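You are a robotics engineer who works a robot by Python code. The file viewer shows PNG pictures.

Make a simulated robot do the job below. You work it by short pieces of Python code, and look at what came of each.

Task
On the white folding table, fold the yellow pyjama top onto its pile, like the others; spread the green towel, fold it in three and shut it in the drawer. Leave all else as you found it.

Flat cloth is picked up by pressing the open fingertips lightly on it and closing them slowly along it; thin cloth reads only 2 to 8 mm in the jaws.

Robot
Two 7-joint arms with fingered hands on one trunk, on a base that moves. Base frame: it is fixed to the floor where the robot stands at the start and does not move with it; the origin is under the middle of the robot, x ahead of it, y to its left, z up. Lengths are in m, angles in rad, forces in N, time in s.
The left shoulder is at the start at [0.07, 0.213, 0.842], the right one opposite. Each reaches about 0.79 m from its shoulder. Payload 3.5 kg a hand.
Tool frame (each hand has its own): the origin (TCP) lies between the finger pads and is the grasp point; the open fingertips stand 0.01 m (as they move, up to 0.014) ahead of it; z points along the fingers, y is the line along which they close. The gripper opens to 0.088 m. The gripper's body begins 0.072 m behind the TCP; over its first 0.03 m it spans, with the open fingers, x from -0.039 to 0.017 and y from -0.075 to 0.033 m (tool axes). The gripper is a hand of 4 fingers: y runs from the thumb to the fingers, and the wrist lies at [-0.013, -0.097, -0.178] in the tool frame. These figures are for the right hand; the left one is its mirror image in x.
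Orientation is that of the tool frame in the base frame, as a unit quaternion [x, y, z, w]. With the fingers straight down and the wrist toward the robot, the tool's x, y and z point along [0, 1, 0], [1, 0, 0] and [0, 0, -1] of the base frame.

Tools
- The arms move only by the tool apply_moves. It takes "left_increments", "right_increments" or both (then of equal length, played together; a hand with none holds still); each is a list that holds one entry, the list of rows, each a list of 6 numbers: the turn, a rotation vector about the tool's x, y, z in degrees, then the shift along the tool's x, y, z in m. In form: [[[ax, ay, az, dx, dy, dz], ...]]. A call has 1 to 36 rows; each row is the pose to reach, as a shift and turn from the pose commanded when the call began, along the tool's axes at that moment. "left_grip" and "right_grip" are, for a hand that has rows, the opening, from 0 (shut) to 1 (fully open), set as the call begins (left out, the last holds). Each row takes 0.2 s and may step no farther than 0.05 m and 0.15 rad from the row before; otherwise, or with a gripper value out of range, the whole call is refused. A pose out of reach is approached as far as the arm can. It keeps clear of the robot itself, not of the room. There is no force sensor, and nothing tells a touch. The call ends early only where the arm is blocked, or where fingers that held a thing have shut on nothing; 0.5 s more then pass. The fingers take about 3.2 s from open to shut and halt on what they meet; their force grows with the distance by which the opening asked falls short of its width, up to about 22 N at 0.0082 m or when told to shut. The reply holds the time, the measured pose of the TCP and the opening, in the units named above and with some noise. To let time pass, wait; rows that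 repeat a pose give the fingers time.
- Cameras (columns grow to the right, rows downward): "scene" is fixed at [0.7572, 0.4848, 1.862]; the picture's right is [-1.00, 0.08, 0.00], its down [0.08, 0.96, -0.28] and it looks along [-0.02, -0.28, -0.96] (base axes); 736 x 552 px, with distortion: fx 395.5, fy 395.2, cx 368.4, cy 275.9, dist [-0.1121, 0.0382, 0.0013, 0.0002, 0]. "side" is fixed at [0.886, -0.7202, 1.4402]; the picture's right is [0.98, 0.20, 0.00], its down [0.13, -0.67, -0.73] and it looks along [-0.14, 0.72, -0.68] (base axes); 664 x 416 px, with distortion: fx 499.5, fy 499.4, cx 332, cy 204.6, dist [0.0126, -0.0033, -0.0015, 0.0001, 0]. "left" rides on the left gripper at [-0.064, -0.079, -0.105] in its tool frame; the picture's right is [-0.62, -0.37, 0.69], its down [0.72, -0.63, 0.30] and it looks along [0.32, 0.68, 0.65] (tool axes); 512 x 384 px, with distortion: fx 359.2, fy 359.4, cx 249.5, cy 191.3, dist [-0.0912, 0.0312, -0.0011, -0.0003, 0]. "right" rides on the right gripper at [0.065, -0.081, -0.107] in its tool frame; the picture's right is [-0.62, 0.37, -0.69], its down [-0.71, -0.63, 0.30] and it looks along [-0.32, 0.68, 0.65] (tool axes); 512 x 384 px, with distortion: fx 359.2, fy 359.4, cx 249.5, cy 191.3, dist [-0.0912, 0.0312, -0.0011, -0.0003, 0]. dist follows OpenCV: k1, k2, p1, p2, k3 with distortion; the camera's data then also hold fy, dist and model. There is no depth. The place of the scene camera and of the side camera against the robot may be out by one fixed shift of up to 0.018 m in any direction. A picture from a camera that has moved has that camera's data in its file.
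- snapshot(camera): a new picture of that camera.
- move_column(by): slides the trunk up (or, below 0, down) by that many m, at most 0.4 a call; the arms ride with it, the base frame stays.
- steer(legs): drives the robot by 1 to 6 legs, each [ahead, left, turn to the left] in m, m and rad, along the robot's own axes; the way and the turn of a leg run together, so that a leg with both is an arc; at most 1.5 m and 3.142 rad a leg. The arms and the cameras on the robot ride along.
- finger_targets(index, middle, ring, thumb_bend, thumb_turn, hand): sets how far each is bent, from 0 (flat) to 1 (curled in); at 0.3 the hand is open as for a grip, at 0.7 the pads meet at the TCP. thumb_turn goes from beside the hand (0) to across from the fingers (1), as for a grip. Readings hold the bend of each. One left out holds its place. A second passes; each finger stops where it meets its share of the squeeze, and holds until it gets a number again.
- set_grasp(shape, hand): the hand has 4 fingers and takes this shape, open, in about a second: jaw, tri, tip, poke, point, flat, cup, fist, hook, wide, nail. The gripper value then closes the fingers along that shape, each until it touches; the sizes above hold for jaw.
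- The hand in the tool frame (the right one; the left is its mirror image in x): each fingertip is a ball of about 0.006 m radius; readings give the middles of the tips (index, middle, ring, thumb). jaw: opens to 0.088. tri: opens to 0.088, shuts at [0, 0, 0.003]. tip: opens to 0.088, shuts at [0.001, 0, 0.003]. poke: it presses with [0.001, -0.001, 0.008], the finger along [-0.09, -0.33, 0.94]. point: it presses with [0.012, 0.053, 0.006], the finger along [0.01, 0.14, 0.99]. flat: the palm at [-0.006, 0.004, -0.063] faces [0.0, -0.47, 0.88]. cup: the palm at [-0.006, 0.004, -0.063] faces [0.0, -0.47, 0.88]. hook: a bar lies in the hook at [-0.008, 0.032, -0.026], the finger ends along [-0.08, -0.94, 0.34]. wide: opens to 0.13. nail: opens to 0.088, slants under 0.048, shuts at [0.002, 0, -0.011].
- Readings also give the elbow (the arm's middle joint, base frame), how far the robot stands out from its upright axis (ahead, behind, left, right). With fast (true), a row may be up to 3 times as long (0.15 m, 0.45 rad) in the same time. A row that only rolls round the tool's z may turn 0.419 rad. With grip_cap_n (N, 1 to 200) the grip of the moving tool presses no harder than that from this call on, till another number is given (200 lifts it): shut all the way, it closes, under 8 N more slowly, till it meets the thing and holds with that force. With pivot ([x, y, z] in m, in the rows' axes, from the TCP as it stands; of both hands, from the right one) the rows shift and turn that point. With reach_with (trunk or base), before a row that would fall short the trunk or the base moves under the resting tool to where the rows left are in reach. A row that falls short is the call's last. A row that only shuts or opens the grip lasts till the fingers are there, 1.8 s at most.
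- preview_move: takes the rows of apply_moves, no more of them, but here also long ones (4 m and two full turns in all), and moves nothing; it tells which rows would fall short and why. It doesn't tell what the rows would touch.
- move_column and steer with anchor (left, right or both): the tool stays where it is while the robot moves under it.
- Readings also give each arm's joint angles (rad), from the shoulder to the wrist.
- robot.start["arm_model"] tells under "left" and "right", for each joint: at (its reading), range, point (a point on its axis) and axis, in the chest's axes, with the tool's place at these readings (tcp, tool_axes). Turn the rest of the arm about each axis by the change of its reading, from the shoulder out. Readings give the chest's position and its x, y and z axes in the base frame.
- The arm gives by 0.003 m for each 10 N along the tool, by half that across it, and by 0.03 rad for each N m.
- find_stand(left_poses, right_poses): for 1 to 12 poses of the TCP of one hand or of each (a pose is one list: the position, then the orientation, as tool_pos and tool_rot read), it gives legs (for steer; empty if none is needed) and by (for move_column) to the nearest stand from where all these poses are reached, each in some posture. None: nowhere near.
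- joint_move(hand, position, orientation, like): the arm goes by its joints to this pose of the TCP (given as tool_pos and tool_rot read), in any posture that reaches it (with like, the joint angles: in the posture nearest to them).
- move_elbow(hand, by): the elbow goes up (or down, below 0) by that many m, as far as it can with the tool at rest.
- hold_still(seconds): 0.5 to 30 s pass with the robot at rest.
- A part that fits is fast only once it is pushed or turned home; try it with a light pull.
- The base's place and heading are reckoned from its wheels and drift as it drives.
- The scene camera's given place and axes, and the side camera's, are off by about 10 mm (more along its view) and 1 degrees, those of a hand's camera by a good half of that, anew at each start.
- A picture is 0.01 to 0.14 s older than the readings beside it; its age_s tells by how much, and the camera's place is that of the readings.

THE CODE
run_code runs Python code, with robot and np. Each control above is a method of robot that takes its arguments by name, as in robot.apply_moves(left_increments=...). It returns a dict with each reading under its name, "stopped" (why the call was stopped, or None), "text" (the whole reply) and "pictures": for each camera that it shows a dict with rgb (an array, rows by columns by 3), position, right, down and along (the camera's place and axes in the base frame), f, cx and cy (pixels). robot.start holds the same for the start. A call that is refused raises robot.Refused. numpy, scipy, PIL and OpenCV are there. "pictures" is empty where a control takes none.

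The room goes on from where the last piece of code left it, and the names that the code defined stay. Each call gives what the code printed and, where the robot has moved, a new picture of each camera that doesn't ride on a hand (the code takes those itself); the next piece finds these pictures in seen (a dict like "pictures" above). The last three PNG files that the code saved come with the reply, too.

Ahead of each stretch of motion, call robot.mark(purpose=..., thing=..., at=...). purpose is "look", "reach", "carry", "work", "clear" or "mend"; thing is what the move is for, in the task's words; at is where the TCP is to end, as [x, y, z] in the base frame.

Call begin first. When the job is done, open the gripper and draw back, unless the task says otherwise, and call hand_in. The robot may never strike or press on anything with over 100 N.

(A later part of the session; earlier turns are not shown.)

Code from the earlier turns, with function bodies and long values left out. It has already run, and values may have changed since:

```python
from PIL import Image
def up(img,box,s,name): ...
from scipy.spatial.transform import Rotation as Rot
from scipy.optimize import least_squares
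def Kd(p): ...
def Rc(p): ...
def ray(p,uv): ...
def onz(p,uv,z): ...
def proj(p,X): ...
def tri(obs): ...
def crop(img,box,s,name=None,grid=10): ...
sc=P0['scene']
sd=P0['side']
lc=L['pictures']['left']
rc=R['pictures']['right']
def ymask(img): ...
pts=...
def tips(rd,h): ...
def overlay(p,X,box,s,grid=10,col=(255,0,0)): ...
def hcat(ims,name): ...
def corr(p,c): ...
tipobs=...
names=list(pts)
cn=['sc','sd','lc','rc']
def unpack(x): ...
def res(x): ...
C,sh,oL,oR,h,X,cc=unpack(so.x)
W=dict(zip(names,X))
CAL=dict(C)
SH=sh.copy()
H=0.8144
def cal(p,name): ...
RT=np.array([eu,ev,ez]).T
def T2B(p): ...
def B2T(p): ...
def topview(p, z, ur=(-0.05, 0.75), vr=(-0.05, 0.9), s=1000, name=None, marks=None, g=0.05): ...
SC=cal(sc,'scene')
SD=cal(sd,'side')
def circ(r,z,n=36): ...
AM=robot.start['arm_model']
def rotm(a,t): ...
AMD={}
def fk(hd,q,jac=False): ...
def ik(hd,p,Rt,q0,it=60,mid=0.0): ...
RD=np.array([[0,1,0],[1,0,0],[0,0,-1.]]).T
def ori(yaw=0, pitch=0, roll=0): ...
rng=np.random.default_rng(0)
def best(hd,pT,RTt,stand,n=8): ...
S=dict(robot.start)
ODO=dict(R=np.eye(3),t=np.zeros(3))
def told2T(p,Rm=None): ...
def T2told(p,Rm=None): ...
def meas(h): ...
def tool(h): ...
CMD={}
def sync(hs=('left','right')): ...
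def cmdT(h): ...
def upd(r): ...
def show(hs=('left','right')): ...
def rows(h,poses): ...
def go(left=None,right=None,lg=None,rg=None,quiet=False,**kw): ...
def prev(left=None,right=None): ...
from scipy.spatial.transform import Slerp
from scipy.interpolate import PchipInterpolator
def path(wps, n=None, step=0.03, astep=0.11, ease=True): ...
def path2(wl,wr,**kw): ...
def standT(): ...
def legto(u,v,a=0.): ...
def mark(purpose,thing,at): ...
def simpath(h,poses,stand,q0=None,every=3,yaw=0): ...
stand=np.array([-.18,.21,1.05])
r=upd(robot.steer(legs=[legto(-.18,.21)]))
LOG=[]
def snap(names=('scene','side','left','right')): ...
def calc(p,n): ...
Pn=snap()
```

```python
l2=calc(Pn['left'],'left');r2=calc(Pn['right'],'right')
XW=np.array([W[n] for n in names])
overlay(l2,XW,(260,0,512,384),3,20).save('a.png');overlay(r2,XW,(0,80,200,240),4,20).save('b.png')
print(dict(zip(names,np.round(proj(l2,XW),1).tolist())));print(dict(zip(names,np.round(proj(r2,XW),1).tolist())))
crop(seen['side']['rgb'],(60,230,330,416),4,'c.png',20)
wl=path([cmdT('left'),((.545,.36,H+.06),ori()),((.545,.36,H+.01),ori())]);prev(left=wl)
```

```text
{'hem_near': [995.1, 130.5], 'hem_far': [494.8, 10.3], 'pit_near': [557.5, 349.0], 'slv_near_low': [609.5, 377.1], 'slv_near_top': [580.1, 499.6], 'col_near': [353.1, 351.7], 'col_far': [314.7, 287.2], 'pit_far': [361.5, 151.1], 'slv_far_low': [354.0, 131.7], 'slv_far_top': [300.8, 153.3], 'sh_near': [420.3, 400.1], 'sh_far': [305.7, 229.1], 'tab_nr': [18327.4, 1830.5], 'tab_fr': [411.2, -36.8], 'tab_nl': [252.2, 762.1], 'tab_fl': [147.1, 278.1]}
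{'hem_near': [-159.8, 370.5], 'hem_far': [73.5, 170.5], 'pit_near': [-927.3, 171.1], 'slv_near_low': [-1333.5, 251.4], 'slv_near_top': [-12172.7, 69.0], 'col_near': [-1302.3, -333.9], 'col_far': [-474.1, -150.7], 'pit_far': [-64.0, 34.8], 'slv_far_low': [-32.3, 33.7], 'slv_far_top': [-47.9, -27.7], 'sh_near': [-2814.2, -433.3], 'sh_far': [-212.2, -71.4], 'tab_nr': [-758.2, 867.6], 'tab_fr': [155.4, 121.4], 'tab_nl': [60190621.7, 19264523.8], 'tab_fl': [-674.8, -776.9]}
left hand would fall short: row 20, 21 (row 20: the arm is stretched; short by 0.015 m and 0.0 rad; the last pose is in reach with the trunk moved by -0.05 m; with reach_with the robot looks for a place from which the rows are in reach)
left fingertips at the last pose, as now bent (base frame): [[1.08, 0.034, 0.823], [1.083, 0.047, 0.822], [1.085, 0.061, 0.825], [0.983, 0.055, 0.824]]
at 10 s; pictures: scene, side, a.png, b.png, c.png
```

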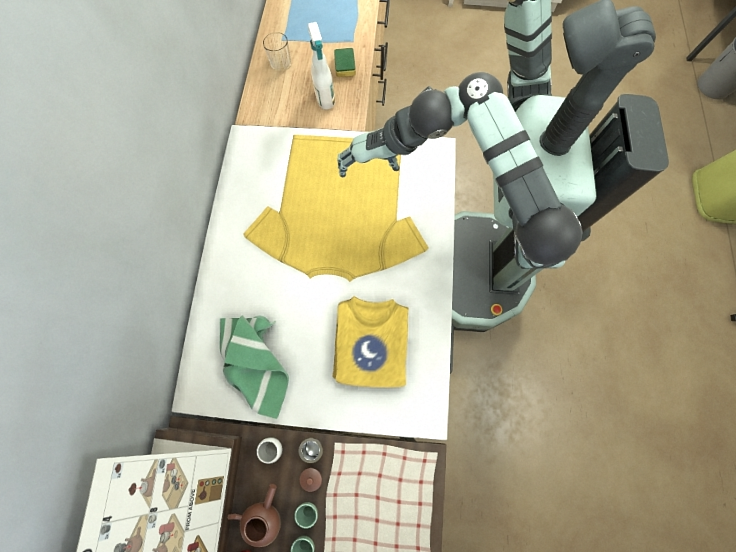

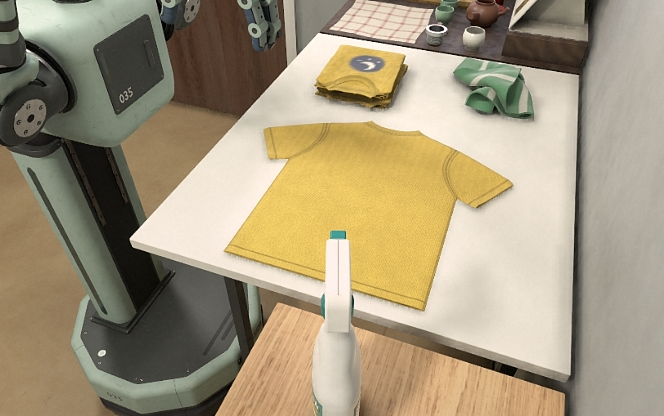

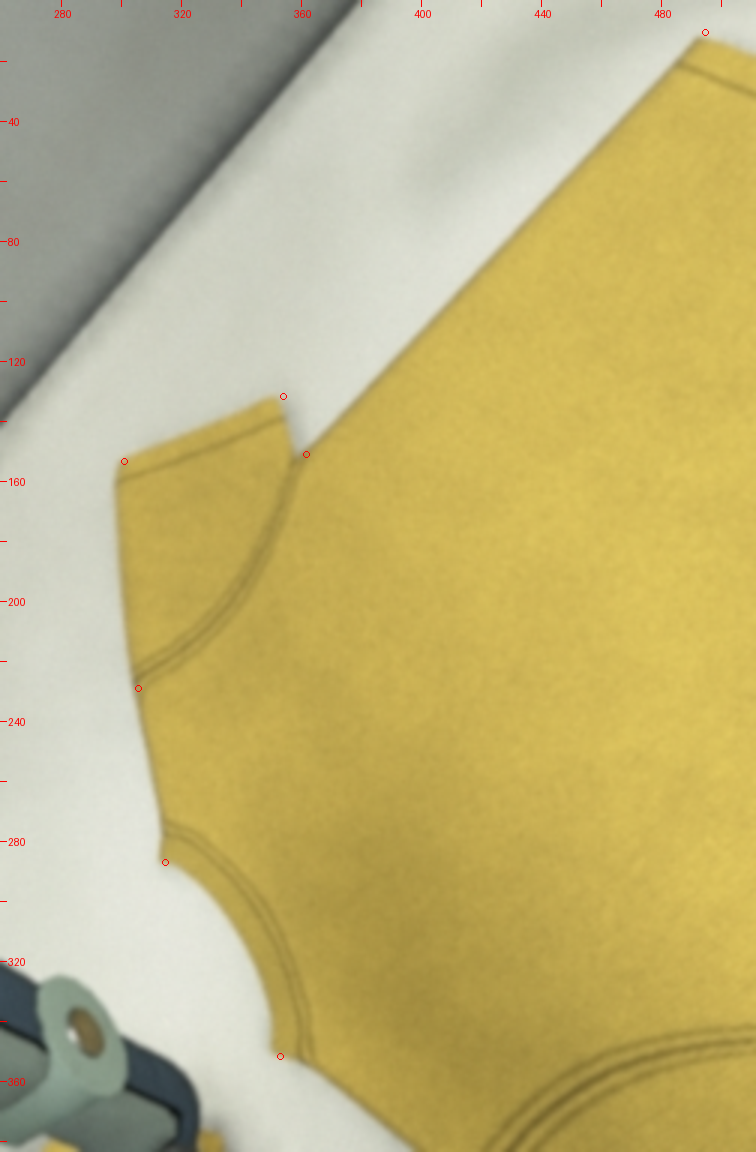

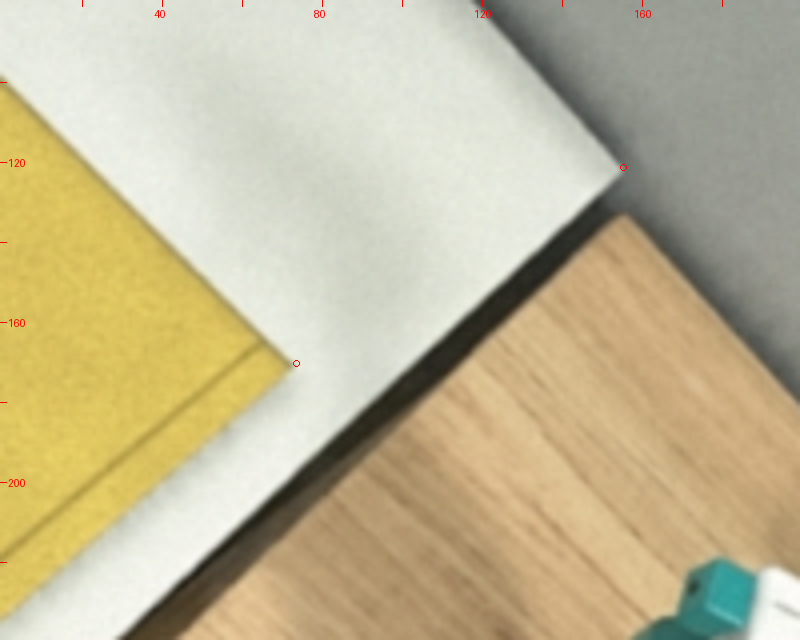

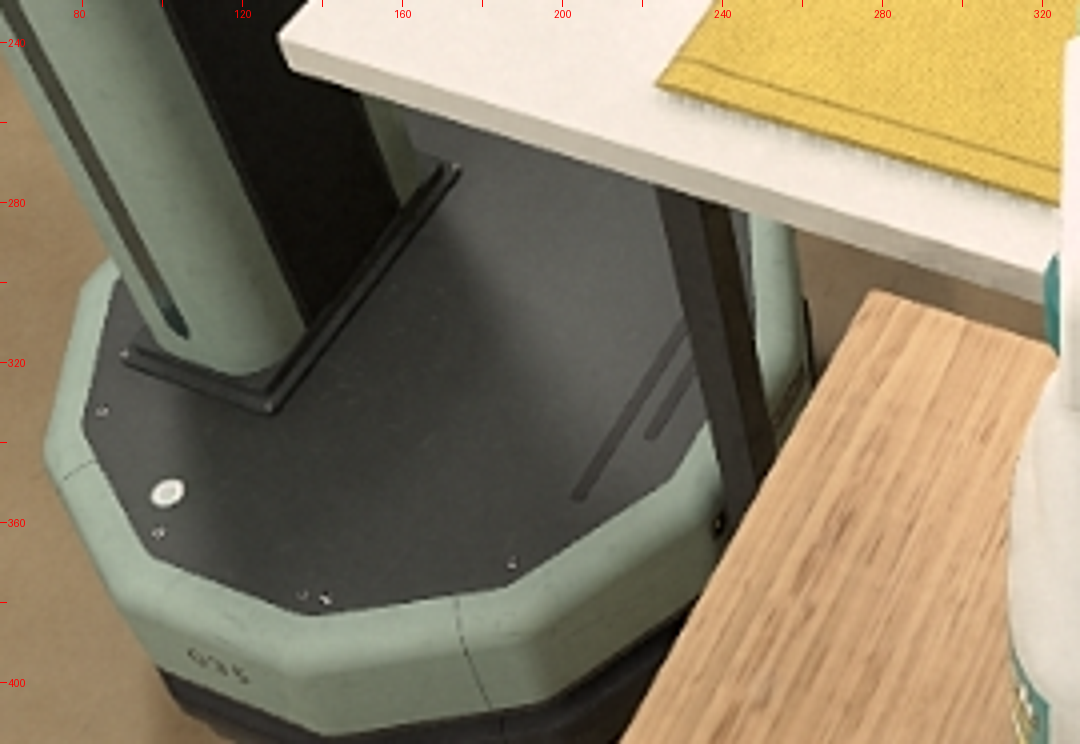

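```python
mark('reach','yellow pyjama top',(.528,.365,H+.035))
r=upd(robot.move_column(by=-0.04));sync()
wl=[cmdT('left'),((.47,.36,H+.16),ori()),((.528,.365,H+.035),ori())]
wr=[cmdT('right'),((.40,.05,H+.22),ori()),((.470,.064,H+.035),ori())]
a,b=path2(wl,wr,step=.04)
print(len(a));r=prev(a,b)
if 'fall short' not in r['text']:
    go(a,b,lg=.46,rg=.41)
    Pn=snap()
    hcat([Image.fromarray(Pn['left']['rgb']).resize((768,576)),Image.fromarray(Pn['right']['rgb']).resize((768,576))],'a.png')
```

```text
14
every row is in reach
left fingertips at the last pose, as now bent (base frame): [[1.064, 0.041, 0.847], [1.067, 0.055, 0.846], [1.069, 0.069, 0.849], [0.967, 0.063, 0.848]]
right fingertips at the last pose, as now bent (base frame): [[0.958, -0.236, 0.847], [0.956, -0.25, 0.846], [0.954, -0.264, 0.849], [0.859, -0.224, 0.848]]
t 15.3 stopped None
left at [0.5306 0.365  0.8485] dev mm [ 2.6  0.  -0.9] rot dev [-0.2 -0.  -0.3] open 0.0407 bend [0.51, 0.52, 0.52, 0.5, 1.0]
    tips [[-0.0051, 0.0271, 0.0034], [0.0092, 0.0263, 0.0028], [0.0236, 0.0273, -0.0001], [-0.0003, -0.0262, 0.0023]] q [1.798, -0.035, 0.602, 0.386, 0.67, -0.569, -0.653] elbow [0.1473 0.3935 1.0559]
right at [0.4693 0.0647 0.8483] dev mm [-0.7  0.7 -1.1] rot dev [-0.1  0.2  0.1] open 0.0354 bend [0.54, 0.54, 0.53, 0.55, 1.0]
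    tips [[0.0051, 0.023, 0.0033], [-0.0087, 0.0246, 0.0031], [-0.0221, 0.0249, -0.0004], [0.0007, -0.0252, 0.0024]] q [2.204, -0.244, -0.216, 1.218, -0.222, -0.332, 0.321] elbow [0.1062 0.0599 1.16  ]
at 15 s; pictures: scene, side, a.png
```

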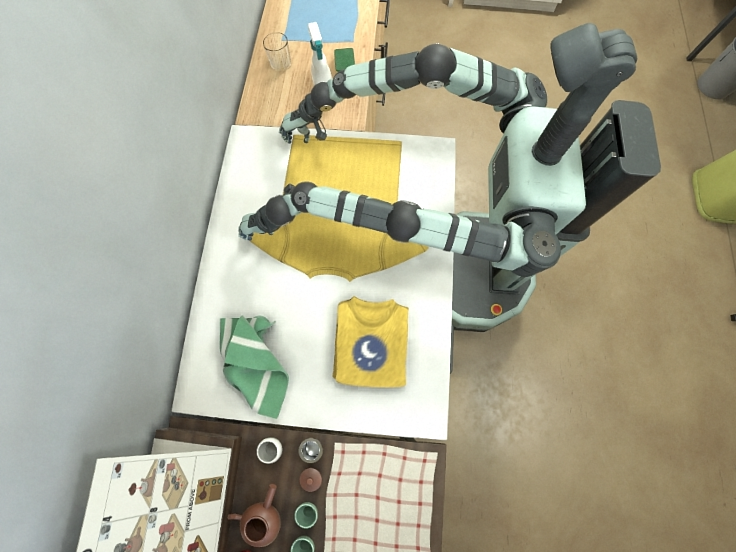

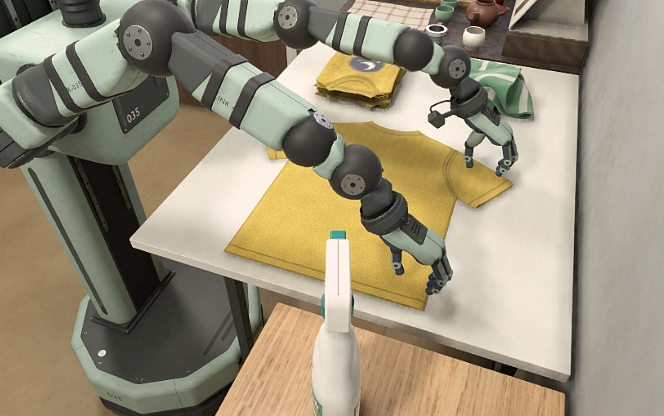

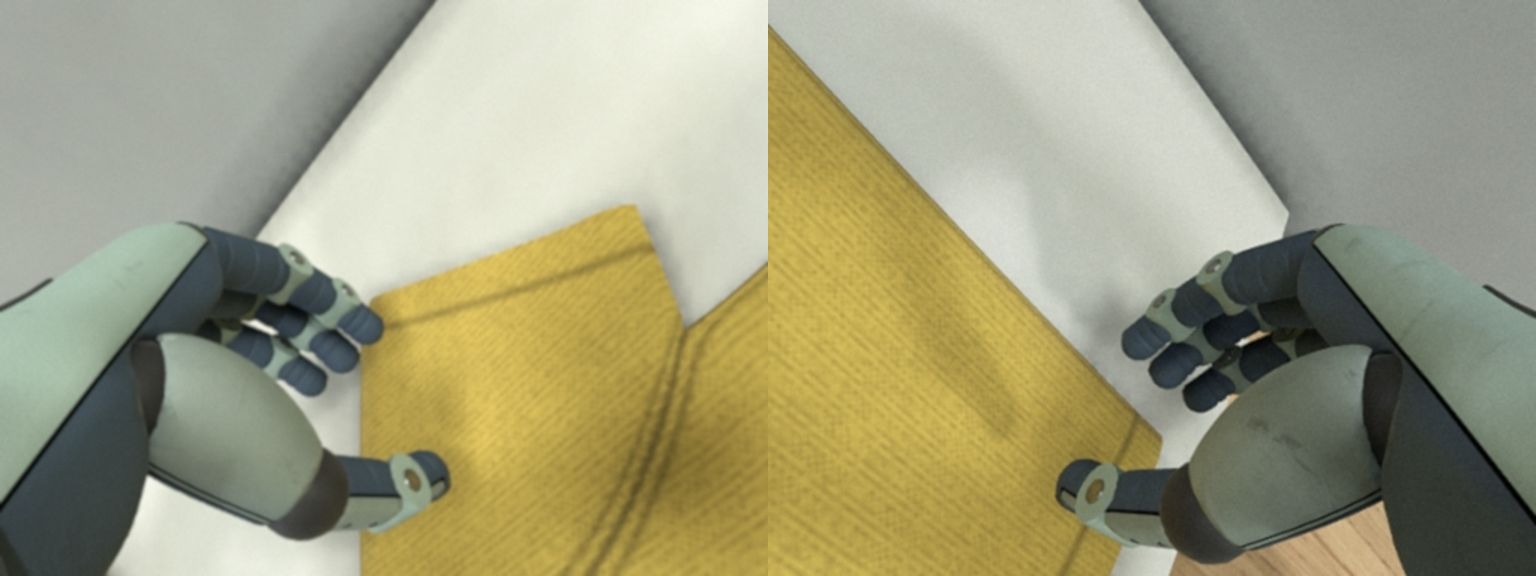

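```python
def tipsT(h):
    p,Rm=tool(h);return p+np.array(S[h+'_fingertips'])@Rm.T
l3=calc(Pn['left'],'left');r3=calc(Pn['right'],'right')
def landing(h,z):
    t=tipsT(h);t2=t.copy();t2[:,2]=z;return T2B(np.r_[t,t2])
overlay(l3,np.r_[XW,landing('left',H+.004)+oL],(160,100,512,384),3,20).save('a.png');overlay(r3,np.r_[XW,landing('right',H+.004)+oR],(150,100,400,384),3,20).save('b.png')
SDn=cal(Pn['side'],'side')
overlay(SDn,np.r_[landing('left',H+.004),landing('right',H+.004)],(370,130,530,320),5,20).save('c.png')
print(proj(l3,landing('left',H)+oL)[:4],proj(r3,landing('right',H)+oR)[:4],proj(SDn,landing('left',H))[:4],proj(SDn,landing('right',H))[:4])
```

```text
[[243.1263 216.4605]
 [225.2468 237.097 ]
 [203.5672 253.3951]
 [282.0104 315.8032]] [[247.4765 226.8039]
 [266.4956 243.6626]
 [288.0745 259.5947]
 [210.5091 319.5403]] [[499.2783 171.5688]
 [499.8845 166.6968]
 [501.7511 161.1313]
 [470.674  163.2672]] [[430.206  277.8409]
 [429.2803 285.0128]
 [427.8105 290.512 ]
 [397.9387 270.6783]]
at 15 s; pictures: a.png, b.png, c.png
```

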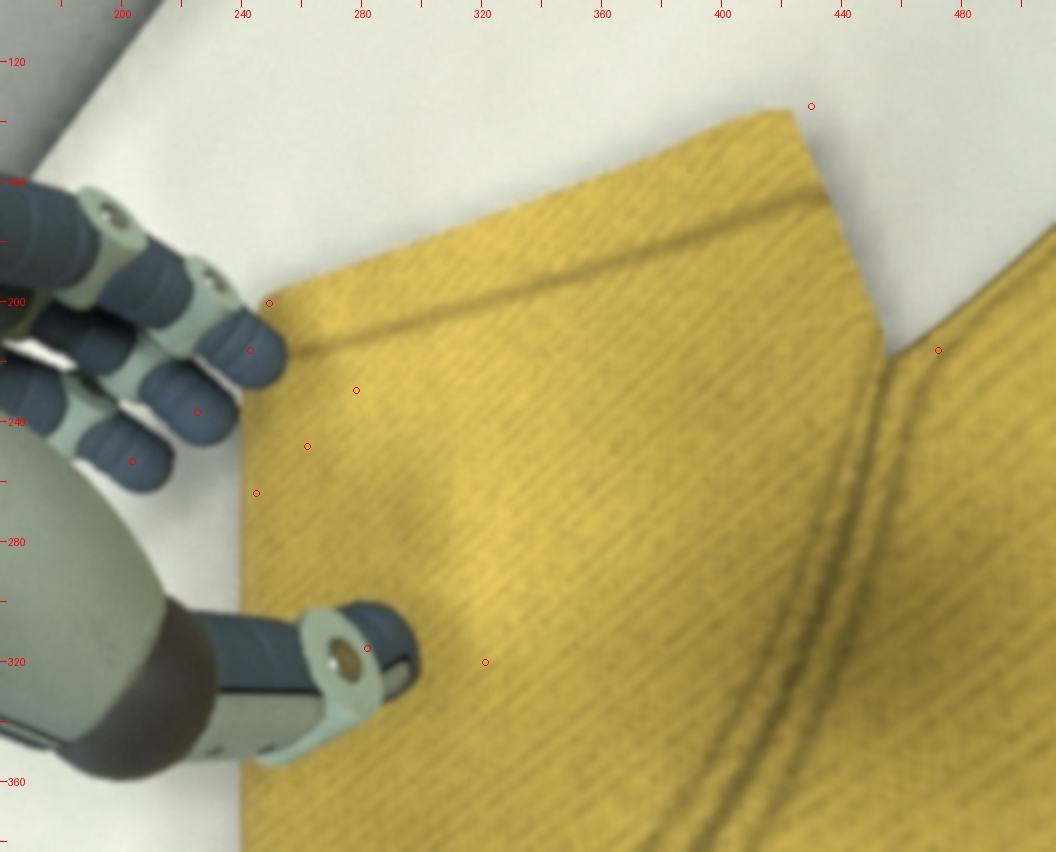

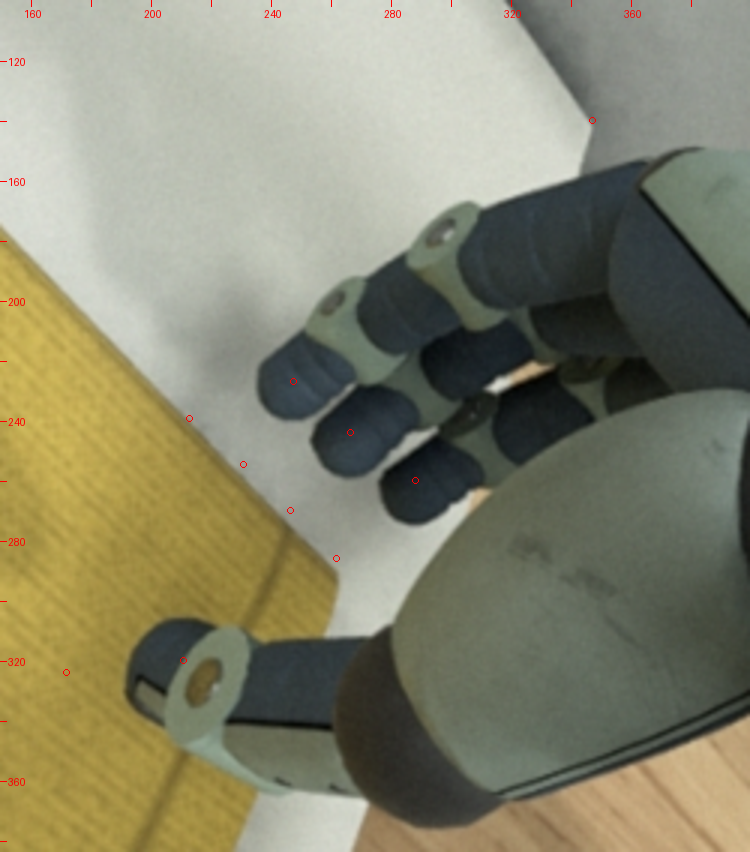

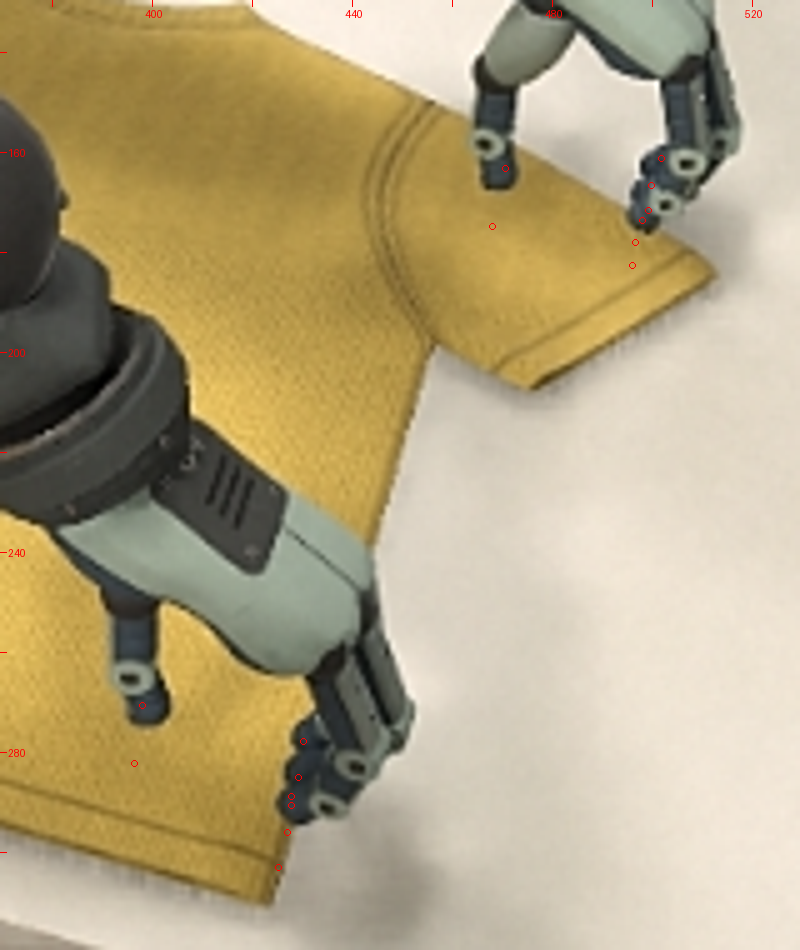

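```python
S0=dict(robot.start);S1,P1,_=LOG[0];S2,P2,_=LOG[1]
# frames: (readings, pictures, odometry epoch)
FR=[(S0,dict(scene=sc,side=sd,left=lc,right=rc),0),(S1,P1,1),(S2,P2,1)]
full={'sc':'scene','sd':'side','lc':'left','rc':'right'};short={v:k for k,v in full.items()}
PO=[(0,full[k],n,uv) for n,o in pts.items() for k,uv in o.items()]
PO+=[(1,'left','hem_far',(492.5,11.7)),(1,'left','pit_far',(358,153)),(1,'left','slv_far_low',(351.5,131)),(1,'left','slv_far_top',(298.3,153.5)),(1,'left','col_far',(312.5,286)),(1,'left','col_near',(350.3,350.3)),(1,'left','sh_far',(304,227)),
(1,'right','hem_far',(72.5,171.5)),(1,'right','tab_fr',(155.3,122)),
(2,'left','slv_far_top',(245,199.5)),(2,'left','slv_far_low',(423.3,135)),(2,'left','pit_far',(456,219)),(2,'right','hem_far',(262.5,291)),(2,'right','tab_fr',(347.5,141))]
TO=[(0,full[k],'left' if hd=='L' else 'right',i,uv) for k,hd,i,uv in tipobs]
TO+=[(2,'left','left',0,(243.5,217.5)),(2,'left','left',1,(226.5,236)),(2,'left','left',2,(205.5,252)),(2,'left','left',3,(283,316)),
(2,'right','right',0,(247.5,227)),(2,'right','right',1,(266,246)),(2,'right','right',2,(288,262)),(2,'right','right',3,(208.5,322.5)),
(2,'side','left',3,(469,164)),(2,'side','left',0,(498.3,172.7)),(2,'side','right',3,(399,270.7)),(2,'side','right',2,(428.5,290.5))]
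nF=len(FR)
def unp(x):
    C={k:x[6*i:6*i+6] for i,k in enumerate(cn)};sh=x[24:27];h=x[27];od=x[28:31];off=x[31:31+6*nF].reshape(nF,2,3);X=x[31+6*nF:].reshape(-1,3)
    return C,sh,h,od,off,X
def odo(od,c):
    Rz=Rot.from_euler('z',od[2]).as_matrix();c=np.array([c[0],c[1],0]);return Rz,c-Rz@c+np.array([od[0],od[1],0])
def res2(x):
    C,sh,h,od,off,X=unp(x);r=[];OD=[(np.eye(3),np.zeros(3)),odo(od,S1['robot x, y, heading'])]
    for k in cn:
        s=1 if k in('sc','sd') else .6
        r+=list(C[k]/(s*np.array([.006,.006,.012,.011,.011,.011])))
    r+=list(sh/.008)+list(od/[.005,.005,.008])+list(off.ravel()/.002)+list((off[0]-off[1]).ravel()/.0005)
    cache={}
    def cam(f,n):
        if (f,n) not in cache:
            q=corr(FR[f][1][n],C[short[n]])
            if n in('scene','side'):q['position']=q['position']+sh
            else:
                Rz,t=OD[FR[f][2]];q['position']=Rz@q['position']+t+off[f,int(n=='right')]
                for k in('right','down','along'):q[k]=Rz@q[k]
            cache[f,n]=q
        return cache[f,n]
    for f,n,pn,uv in PO:
        q=cam(f,n);Xi=X[names.index(pn)];d=np.linalg.norm(Xi-q['position'])
        r+=list((proj(q,Xi)[0]-uv)/(0.8 if n in('scene','side') else np.hypot(1.3,.0015*360/d)))
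    for n,Xi in zip(names,X):r.append((Xi[2]-h-(0 if n.startswith('tab') else .004))/(.0005 if n.startswith('tab') else .002))
    for f,n,hd,i,uv in TO:
        Rz,t=OD[FR[f][2]];T=Rz@tips(FR[f][0],hd)[i]+t+off[f,int(hd=='right')]
        r+=list((proj(cam(f,n),T)[0]-uv)/(1.2 if n in('scene','side') else 2.))
    a,b,c,d=[X[names.index(n)] for n in('tab_nr','tab_fr','tab_fl','tab_nl')]
    r+=list((a+c-b-d)[:2]/.001); r.append(np.dot(b-a,d-a)/.001)
    return np.array(r)
x0=np.r_[np.concatenate([CAL[k] for k in cn]),SH,H,np.zeros(3+6*nF),XW.ravel()]
so=least_squares(res2,x0,x_scale=.01);C,sh,h,od,off,X=unp(so.x);cov=np.linalg.inv(so.jac.T@so.jac)
print(so.cost,'h',h,np.sqrt(cov[27,27]),C,sh,od,off)
for n,Xi in zip(names,X):print(n,B2T(Xi))
```

```text
28.58665500402157 h 0.8150163549031534 0.0014415991227660426 {'sc': array([ 0.0011,  0.0028,  0.009 ,  0.0096,  0.0077, -0.0016]), 'sd': array([-0.0025,  0.002 ,  0.0013,  0.0027, -0.0056, -0.0033]), 'lc': array([ 0.0017, -0.004 , -0.016 , -0.0029, -0.0034,  0.0009]), 'rc': array([-0.0002, -0.0051, -0.0042, -0.0098, -0.0033, -0.004 ])} [-0.0055  0.001  -0.0082] [-0.0009 -0.0031  0.0031] [[[-0.0003 -0.0006  0.0001]
  [ 0.0002  0.0007  0.0004]]

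 [[-0.0004 -0.0006  0.0001]
  [ 0.0002  0.0007  0.0004]]

 [[-0.0009 -0.0012 -0.0007]
  [ 0.0016  0.001   0.0003]]]
hem_near [0.164  0.0281 0.8195]
hem_far [0.4953 0.0282 0.8186]
pit_near [0.1606 0.2893 0.8188]
slv_near_low [0.1255 0.2753 0.8205]
slv_near_top [0.0697 0.3652 0.8195]
col_near [0.2751 0.4774 0.8186]
col_far [0.3815 0.4768 0.8189]
pit_far [0.4963 0.2907 0.8177]
slv_far_low [0.5328 0.2749 0.8193]
slv_far_top [0.5889 0.3652 0.8192]
sh_near [0.1883 0.4362 0.8181]
sh_far [0.4674 0.4364 0.8196]
tab_nr [ 0.0003 -0.0007  0.8151]
tab_fr [ 0.699  -0.0008  0.8149]
tab_nl [0.0003 0.8593 0.815 ]
tab_fl [0.6988 0.8591 0.815 ]
at 15 s; pictures: none, as the robot has not moved
```

```python
CAL=dict(C);SH=sh.copy();H=0.815;oL=np.array([-.0006,-.0009,0]);oR=np.array([.0008,.0008,0])
ODO['R'],ODO['t']=odo(od,S1['robot x, y, heading']);XW=X.copy();W=dict(zip(names,X))
def line(h,p,Rm=None,n=None,**kw):
    c=cmdT(h);return path([c,(np.array(p,float),c[1] if Rm is None else Rm)],n=n,**kw)
def brief(hs=('left','right')):
    for h in hs:
        p,Rm=tool(h);c,Rc_=cmdT(h)
        print(h,'cmd z-H %.4f'%(c[2]-H),'dev',np.round((p-c)*1000,1),'rot',np.round(np.degrees(Rot.from_matrix(Rm@Rc_.T).as_rotvec()),1),'open',S[h+'_opening'],'tips z',np.round(np.array(S[h+'_fingertips'])[:,2]*1000,1),'y',np.round(np.array(S[h+'_fingertips'])[:,1]*1000,1),'chest',S['chest position'][2])
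mark('reach','yellow pyjama top',(.526,.360,H+.011))
PL=np.array([.526,.360]);PR=np.array([.467,.062])
go(line('left',np.r_[PL,H+.016],ori(),n=4),line('right',np.r_[PR,H+.016],ori(),n=4),quiet=True);brief()
for z in(.013,.0105):
    go(line('left',np.r_[PL,H+z],n=1),line('right',np.r_[PR,H+z],n=1),quiet=True);brief()
Pn=snap()
def hands(name='a.png',P=None):
    P=P or Pn;hcat([Image.fromarray(P['left']['rgb']).resize((768,576),Image.BICUBIC),Image.fromarray(P['right']['rgb']).resize((768,576),Image.BICUBIC)],name)
hands();crop(Pn['side']['rgb'],(370,130,530,320),5,'b.png',20)
```

```text
left cmd z-H 0.0160 dev [ 2.8  0.1 -0.7] rot [-0.2 -0.  -0.1] open 0.0407 tips z [ 3.4  2.8 -0.1  2.3] y [ 27.1  26.3  27.3 -26.2] chest 1.0128
right cmd z-H 0.0160 dev [-1.6  0.6 -0.8] rot [-0.1  0.2  0.2] open 0.0354 tips z [ 3.3  3.1 -0.4  2.4] y [ 23.   24.6  24.9 -25.2] chest 1.0128
left cmd z-H 0.0130 dev [2.2 0.1 0.8] rot [-0.1 -0.2 -0.1] open 0.0409 tips z [ 3.6  2.8 -0.1  2.3] y [ 27.7  26.3  27.3 -26.2] chest 1.0127
right cmd z-H 0.0130 dev [-1.4  0.8  0.1] rot [-0.1  0.1  0.3] open 0.0354 tips z [ 3.3  3.1 -0.4  2.4] y [ 23.   24.6  24.9 -25.2] chest 1.0127
left cmd z-H 0.0105 dev [2.5 0.2 3.7] rot [-0.2 -0.3 -0.1] open 0.04 tips z [ 3.   2.8 -0.1  3.8] y [ 26.   26.3  27.3 -27.6] chest 1.0128
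right cmd z-H 0.0105 dev [-1.4  0.8  1.5] rot [-0.1  0.1  0.3] open 0.0354 tips z [ 3.3  3.1 -0.4  2.4] y [ 23.   24.6  24.9 -25.2] chest 1.0128
at 18 s; pictures: scene, side, a.png, b.png
```

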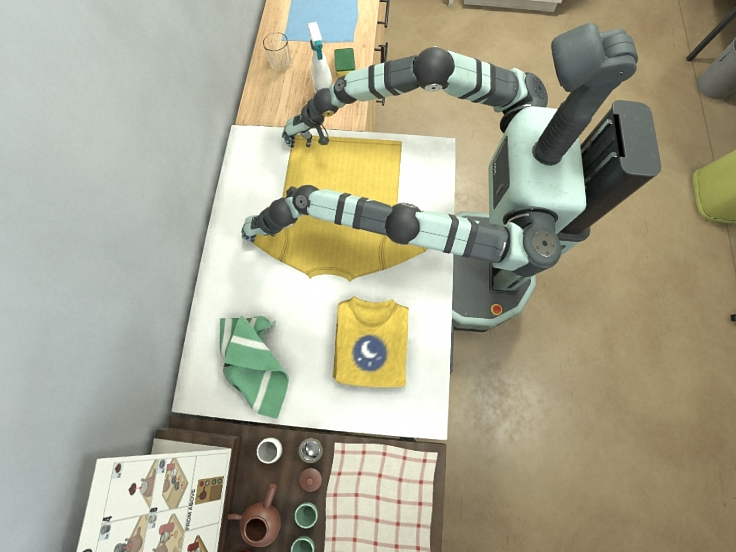

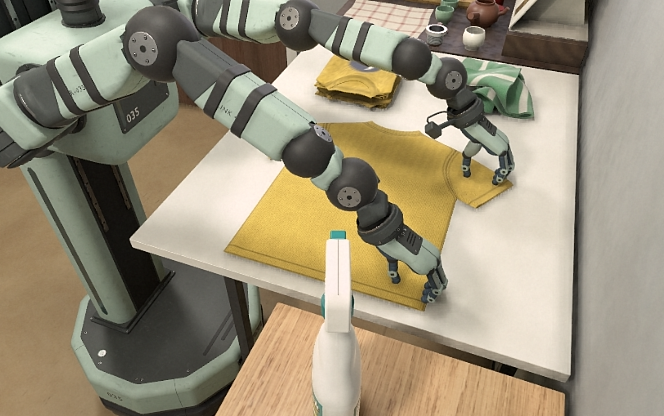

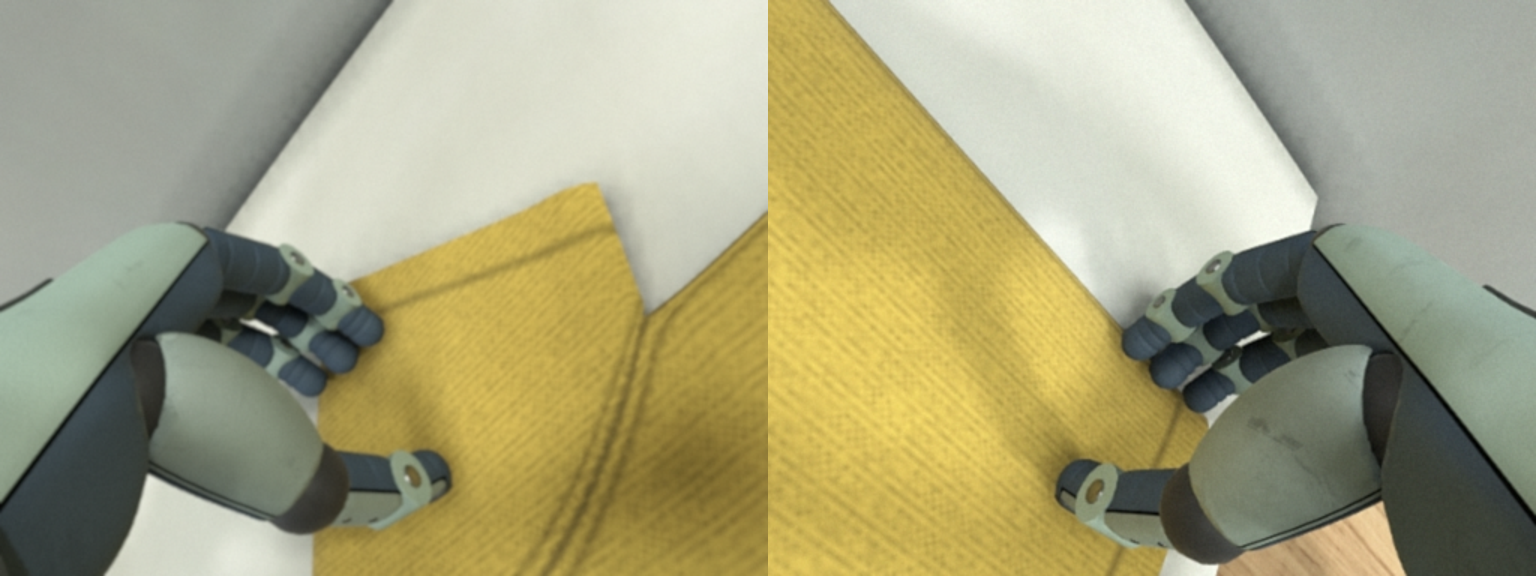

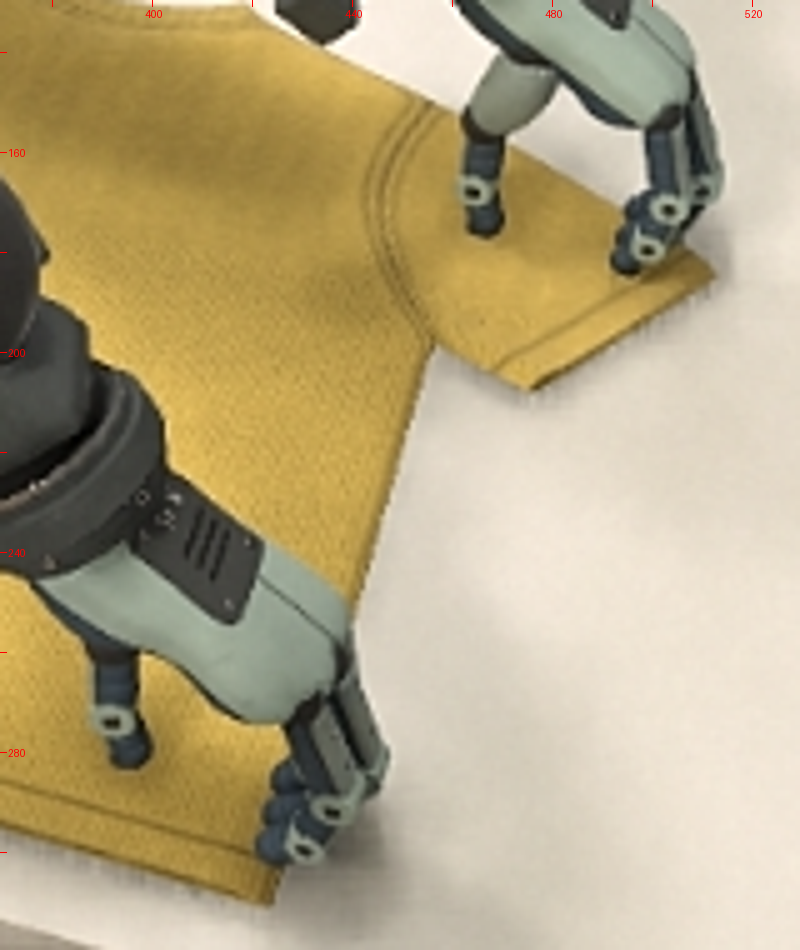

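```python
mark('work','yellow pyjama top',(.51,.360,H+.012))
a=line('left',(PL[0]-.016,PL[1],H+.012),n=6,ease=False);b=line('right',(PR[0]-.014,PR[1],H+.0105),n=6,ease=False)
go(a+[a[-1]]*3,b+[b[-1]]*3,lg=0,rg=0,quiet=True);brief()
Pn=snap();hands();crop(Pn['side']['rgb'],(370,130,530,320),5,'b.png',20)
```

```text
left cmd z-H 0.0120 dev [ 1.5 -0.7  3.1] rot [-0.2 -0.3 -0.1] open 0.0 tips z [3.9 3.4 1.  3.9] y [ 3.3  2.5 -2.3 -9.8] chest 1.0121
right cmd z-H 0.0105 dev [-1.6  1.1  2.3] rot [-0.1  0.1  0.3] open 0.0 tips z [2.7 2.9 0.2 3.2] y [ 1.3  1.7 -1.8 -7.6] chest 1.0121
at 20 s; pictures: scene, side, a.png, b.png
```

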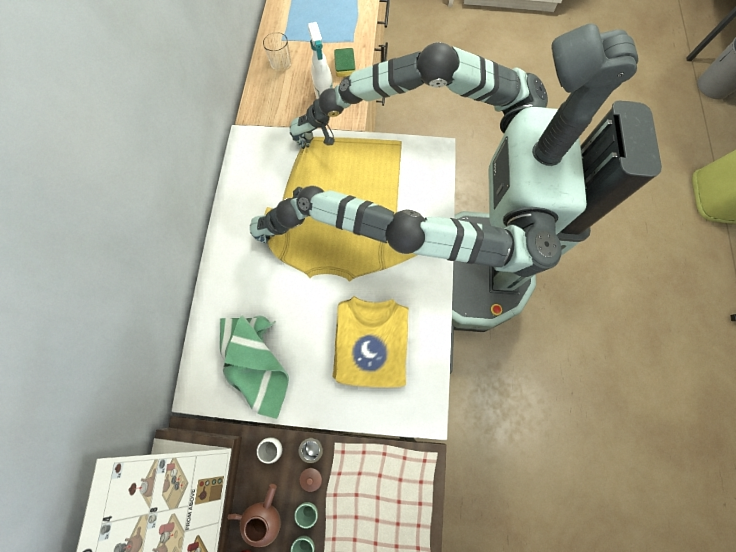

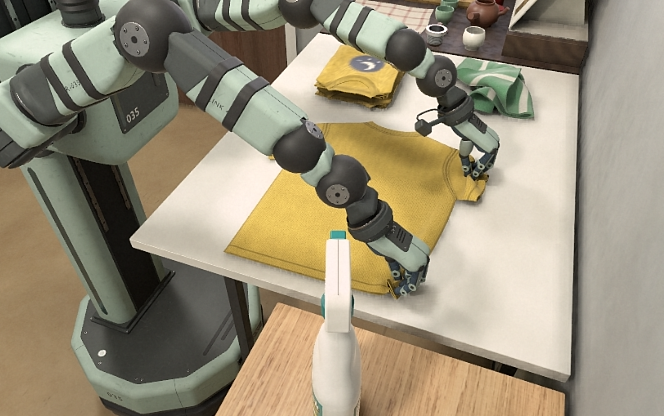

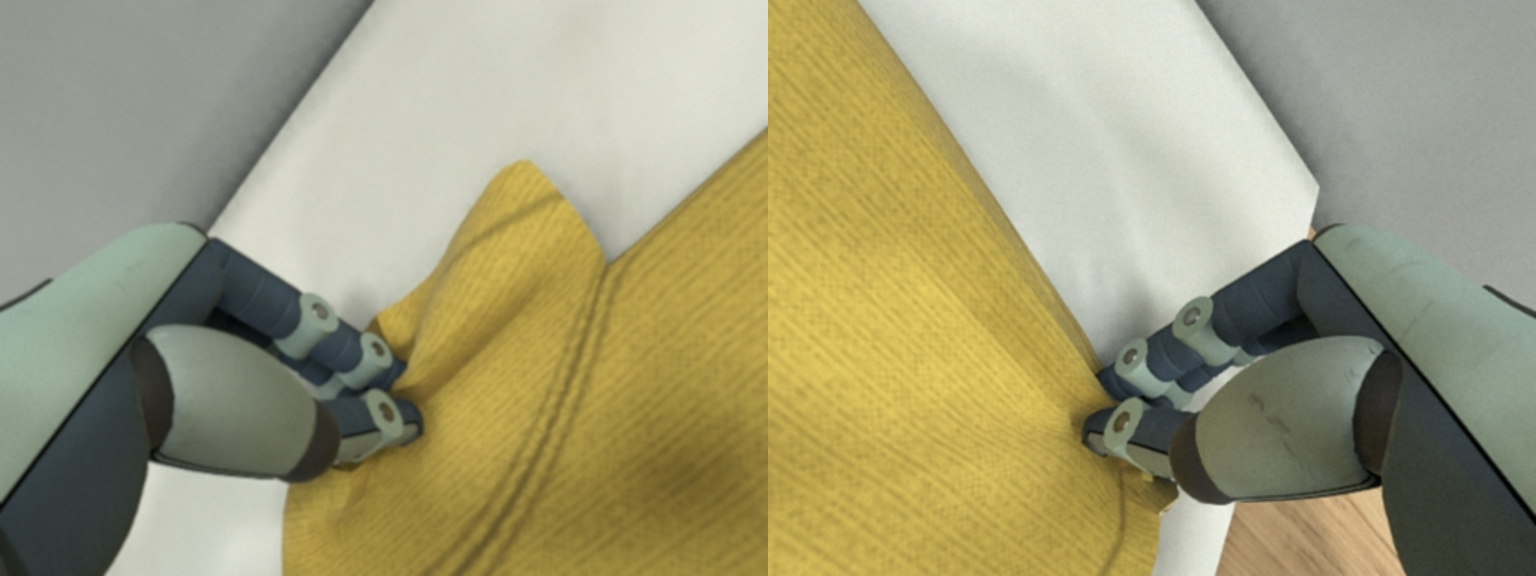

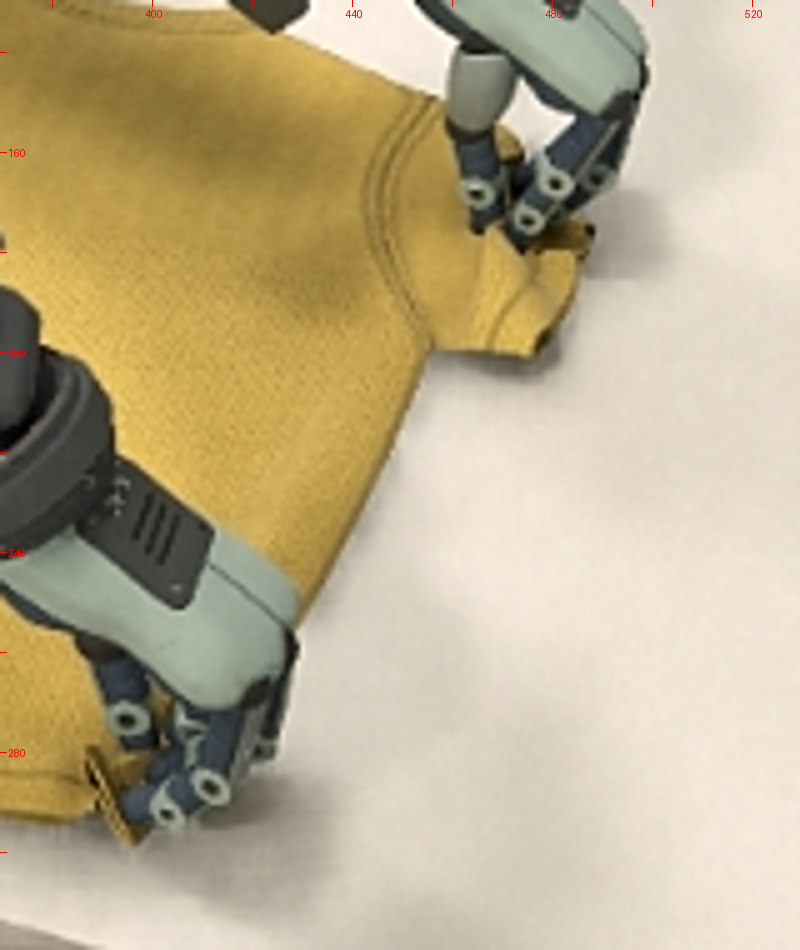

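```python
def arc(u0,u1,v0,v1,z0,z1,hgt,p0,p1,ts,yaw=0):
    out=[]
    for t in ts:
        a=np.pi*t;k=(1-np.cos(a))/2
        out.append((np.array([u0+(u1-u0)*k,v0+(v1-v0)*k,H+z0+(z1-z0)*k+hgt*np.sin(a)]),ori(yaw,p0+(p1-p0)*t)))
    return out
AL=lambda ts:arc(.510,.333,.360,.360,.012,.026,.062,0,-22,ts)
AR=lambda ts:arc(.453,.388,.062,.060,.0105,.024,.028,0,-22,ts)
mark('work','yellow pyjama top',(.333,.36,H+.026))
prev(AL(np.linspace(0,1,17)[1:]),AR(np.linspace(0,1,17)[1:]))
ts=np.linspace(0,.5,9)[1:]
go(AL(ts),AR(ts),quiet=True);brief()
Pn=snap();hands();crop(Pn['side']['rgb'],(320,90,520,320),4,'b.png',20)
```

```text
every row is in reach
left fingertips at the last pose, as now bent (base frame): [[0.827, 0.076, 0.838], [0.829, 0.09, 0.838], [0.826, 0.106, 0.839], [0.818, 0.084, 0.835]]
right fingertips at the last pose, as now bent (base frame): [[0.831, -0.216, 0.836], [0.828, -0.228, 0.836], [0.821, -0.244, 0.838], [0.822, -0.22, 0.833]]
left cmd z-H 0.0810 dev [-0.9  1.2 -0.7] rot [0.  0.2 0. ] open 0.0 tips z [3.9 4.1 1.  4.1] y [ 3.3  2.1 -2.3 -8.9] chest 1.0119
right cmd z-H 0.0453 dev [-1.5  0.6 -0.4] rot [-0.2  0.2  0. ] open 0.0 tips z [4.2 3.8 0.2 2.7] y [ 2.   0.7 -1.8 -7.1] chest 1.0119
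at 24 s; pictures: scene, side, a.png, b.png
```

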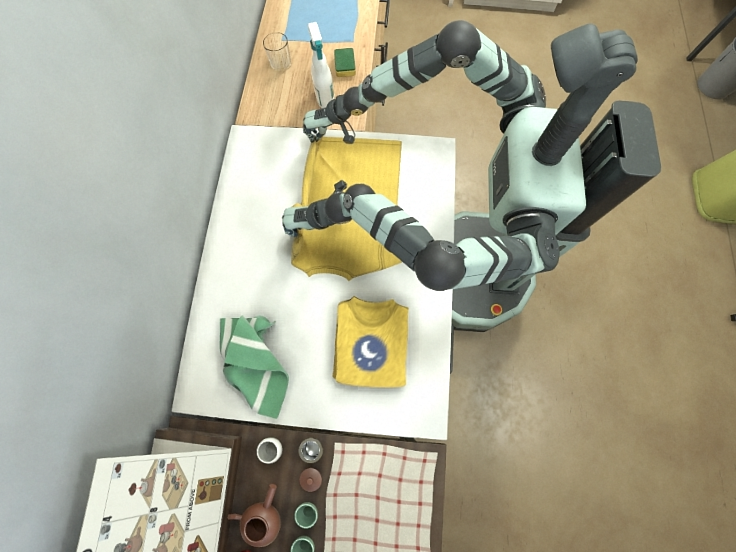

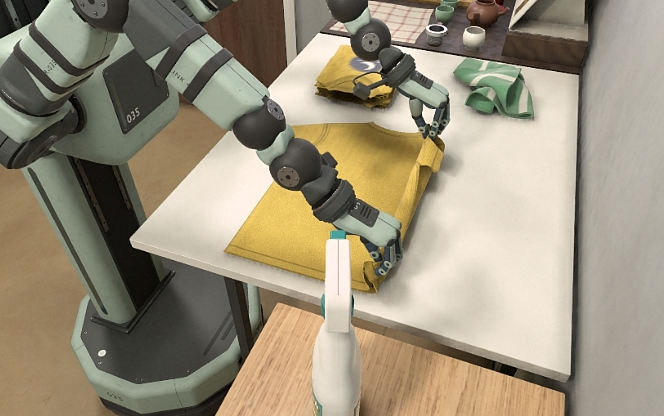

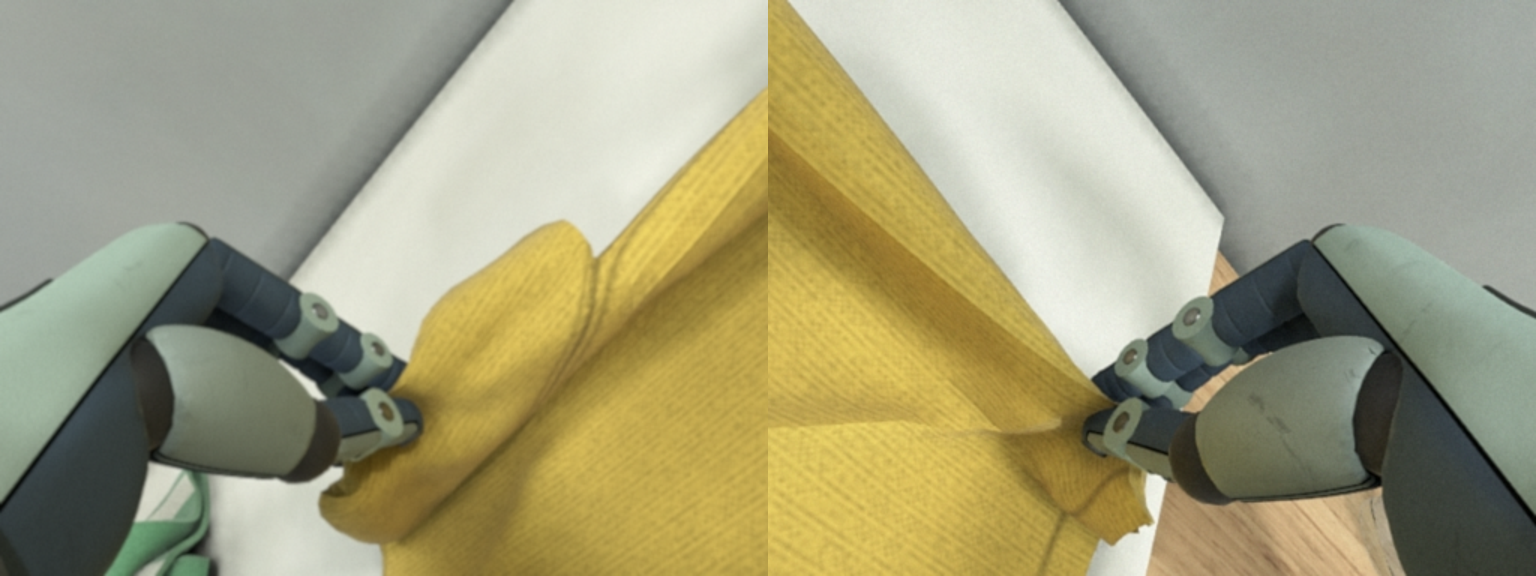

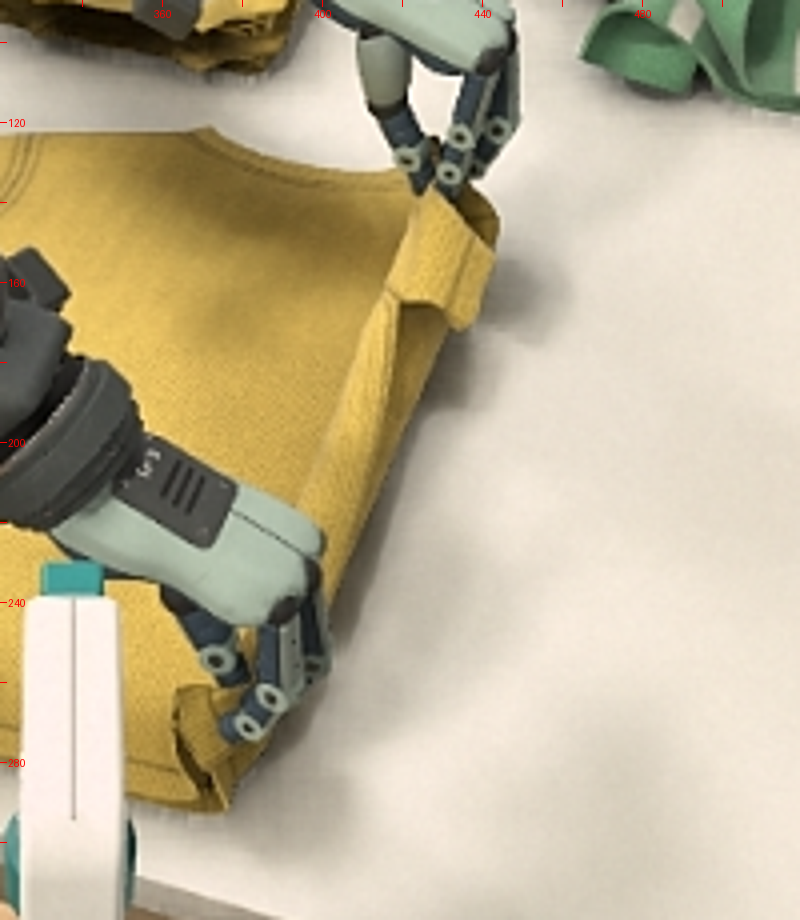

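```python
ts=np.linspace(.5,1,9)[1:]
go(AL(ts),AR(ts),quiet=True);brief()
Pn=snap();hands()
def tv(name='b.png',z=.008,ur=(0.02,.62),vr=(-.02,.56),s=1200,marks=None,P=None):
    P=P or Pn
    hcat([topview(cal(P['scene'],'scene'),H+z,ur,vr,s,marks=marks),topview(cal(P['side'],'side'),H+z,ur,vr,s,marks=marks)],name)
tv();crop(Pn['side']['rgb'],(280,90,480,320),4,'c.png',20)
```

```text
left cmd z-H 0.0260 dev [-1.2  0.9  0.3] rot [0.  0.2 0.2] open 0.0 tips z [3.9 4.1 1.  4.1] y [ 3.3  2.1 -2.3 -8.9] chest 1.0119
right cmd z-H 0.0240 dev [-1.5  0.6  0.2] rot [0.1 0.2 0.1] open 0.0 tips z [4.2 3.8 0.2 2.7] y [ 2.   0.7 -1.8 -7.1] chest 1.0119
at 26 s; pictures: scene, side, a.png, b.png, c.png
```

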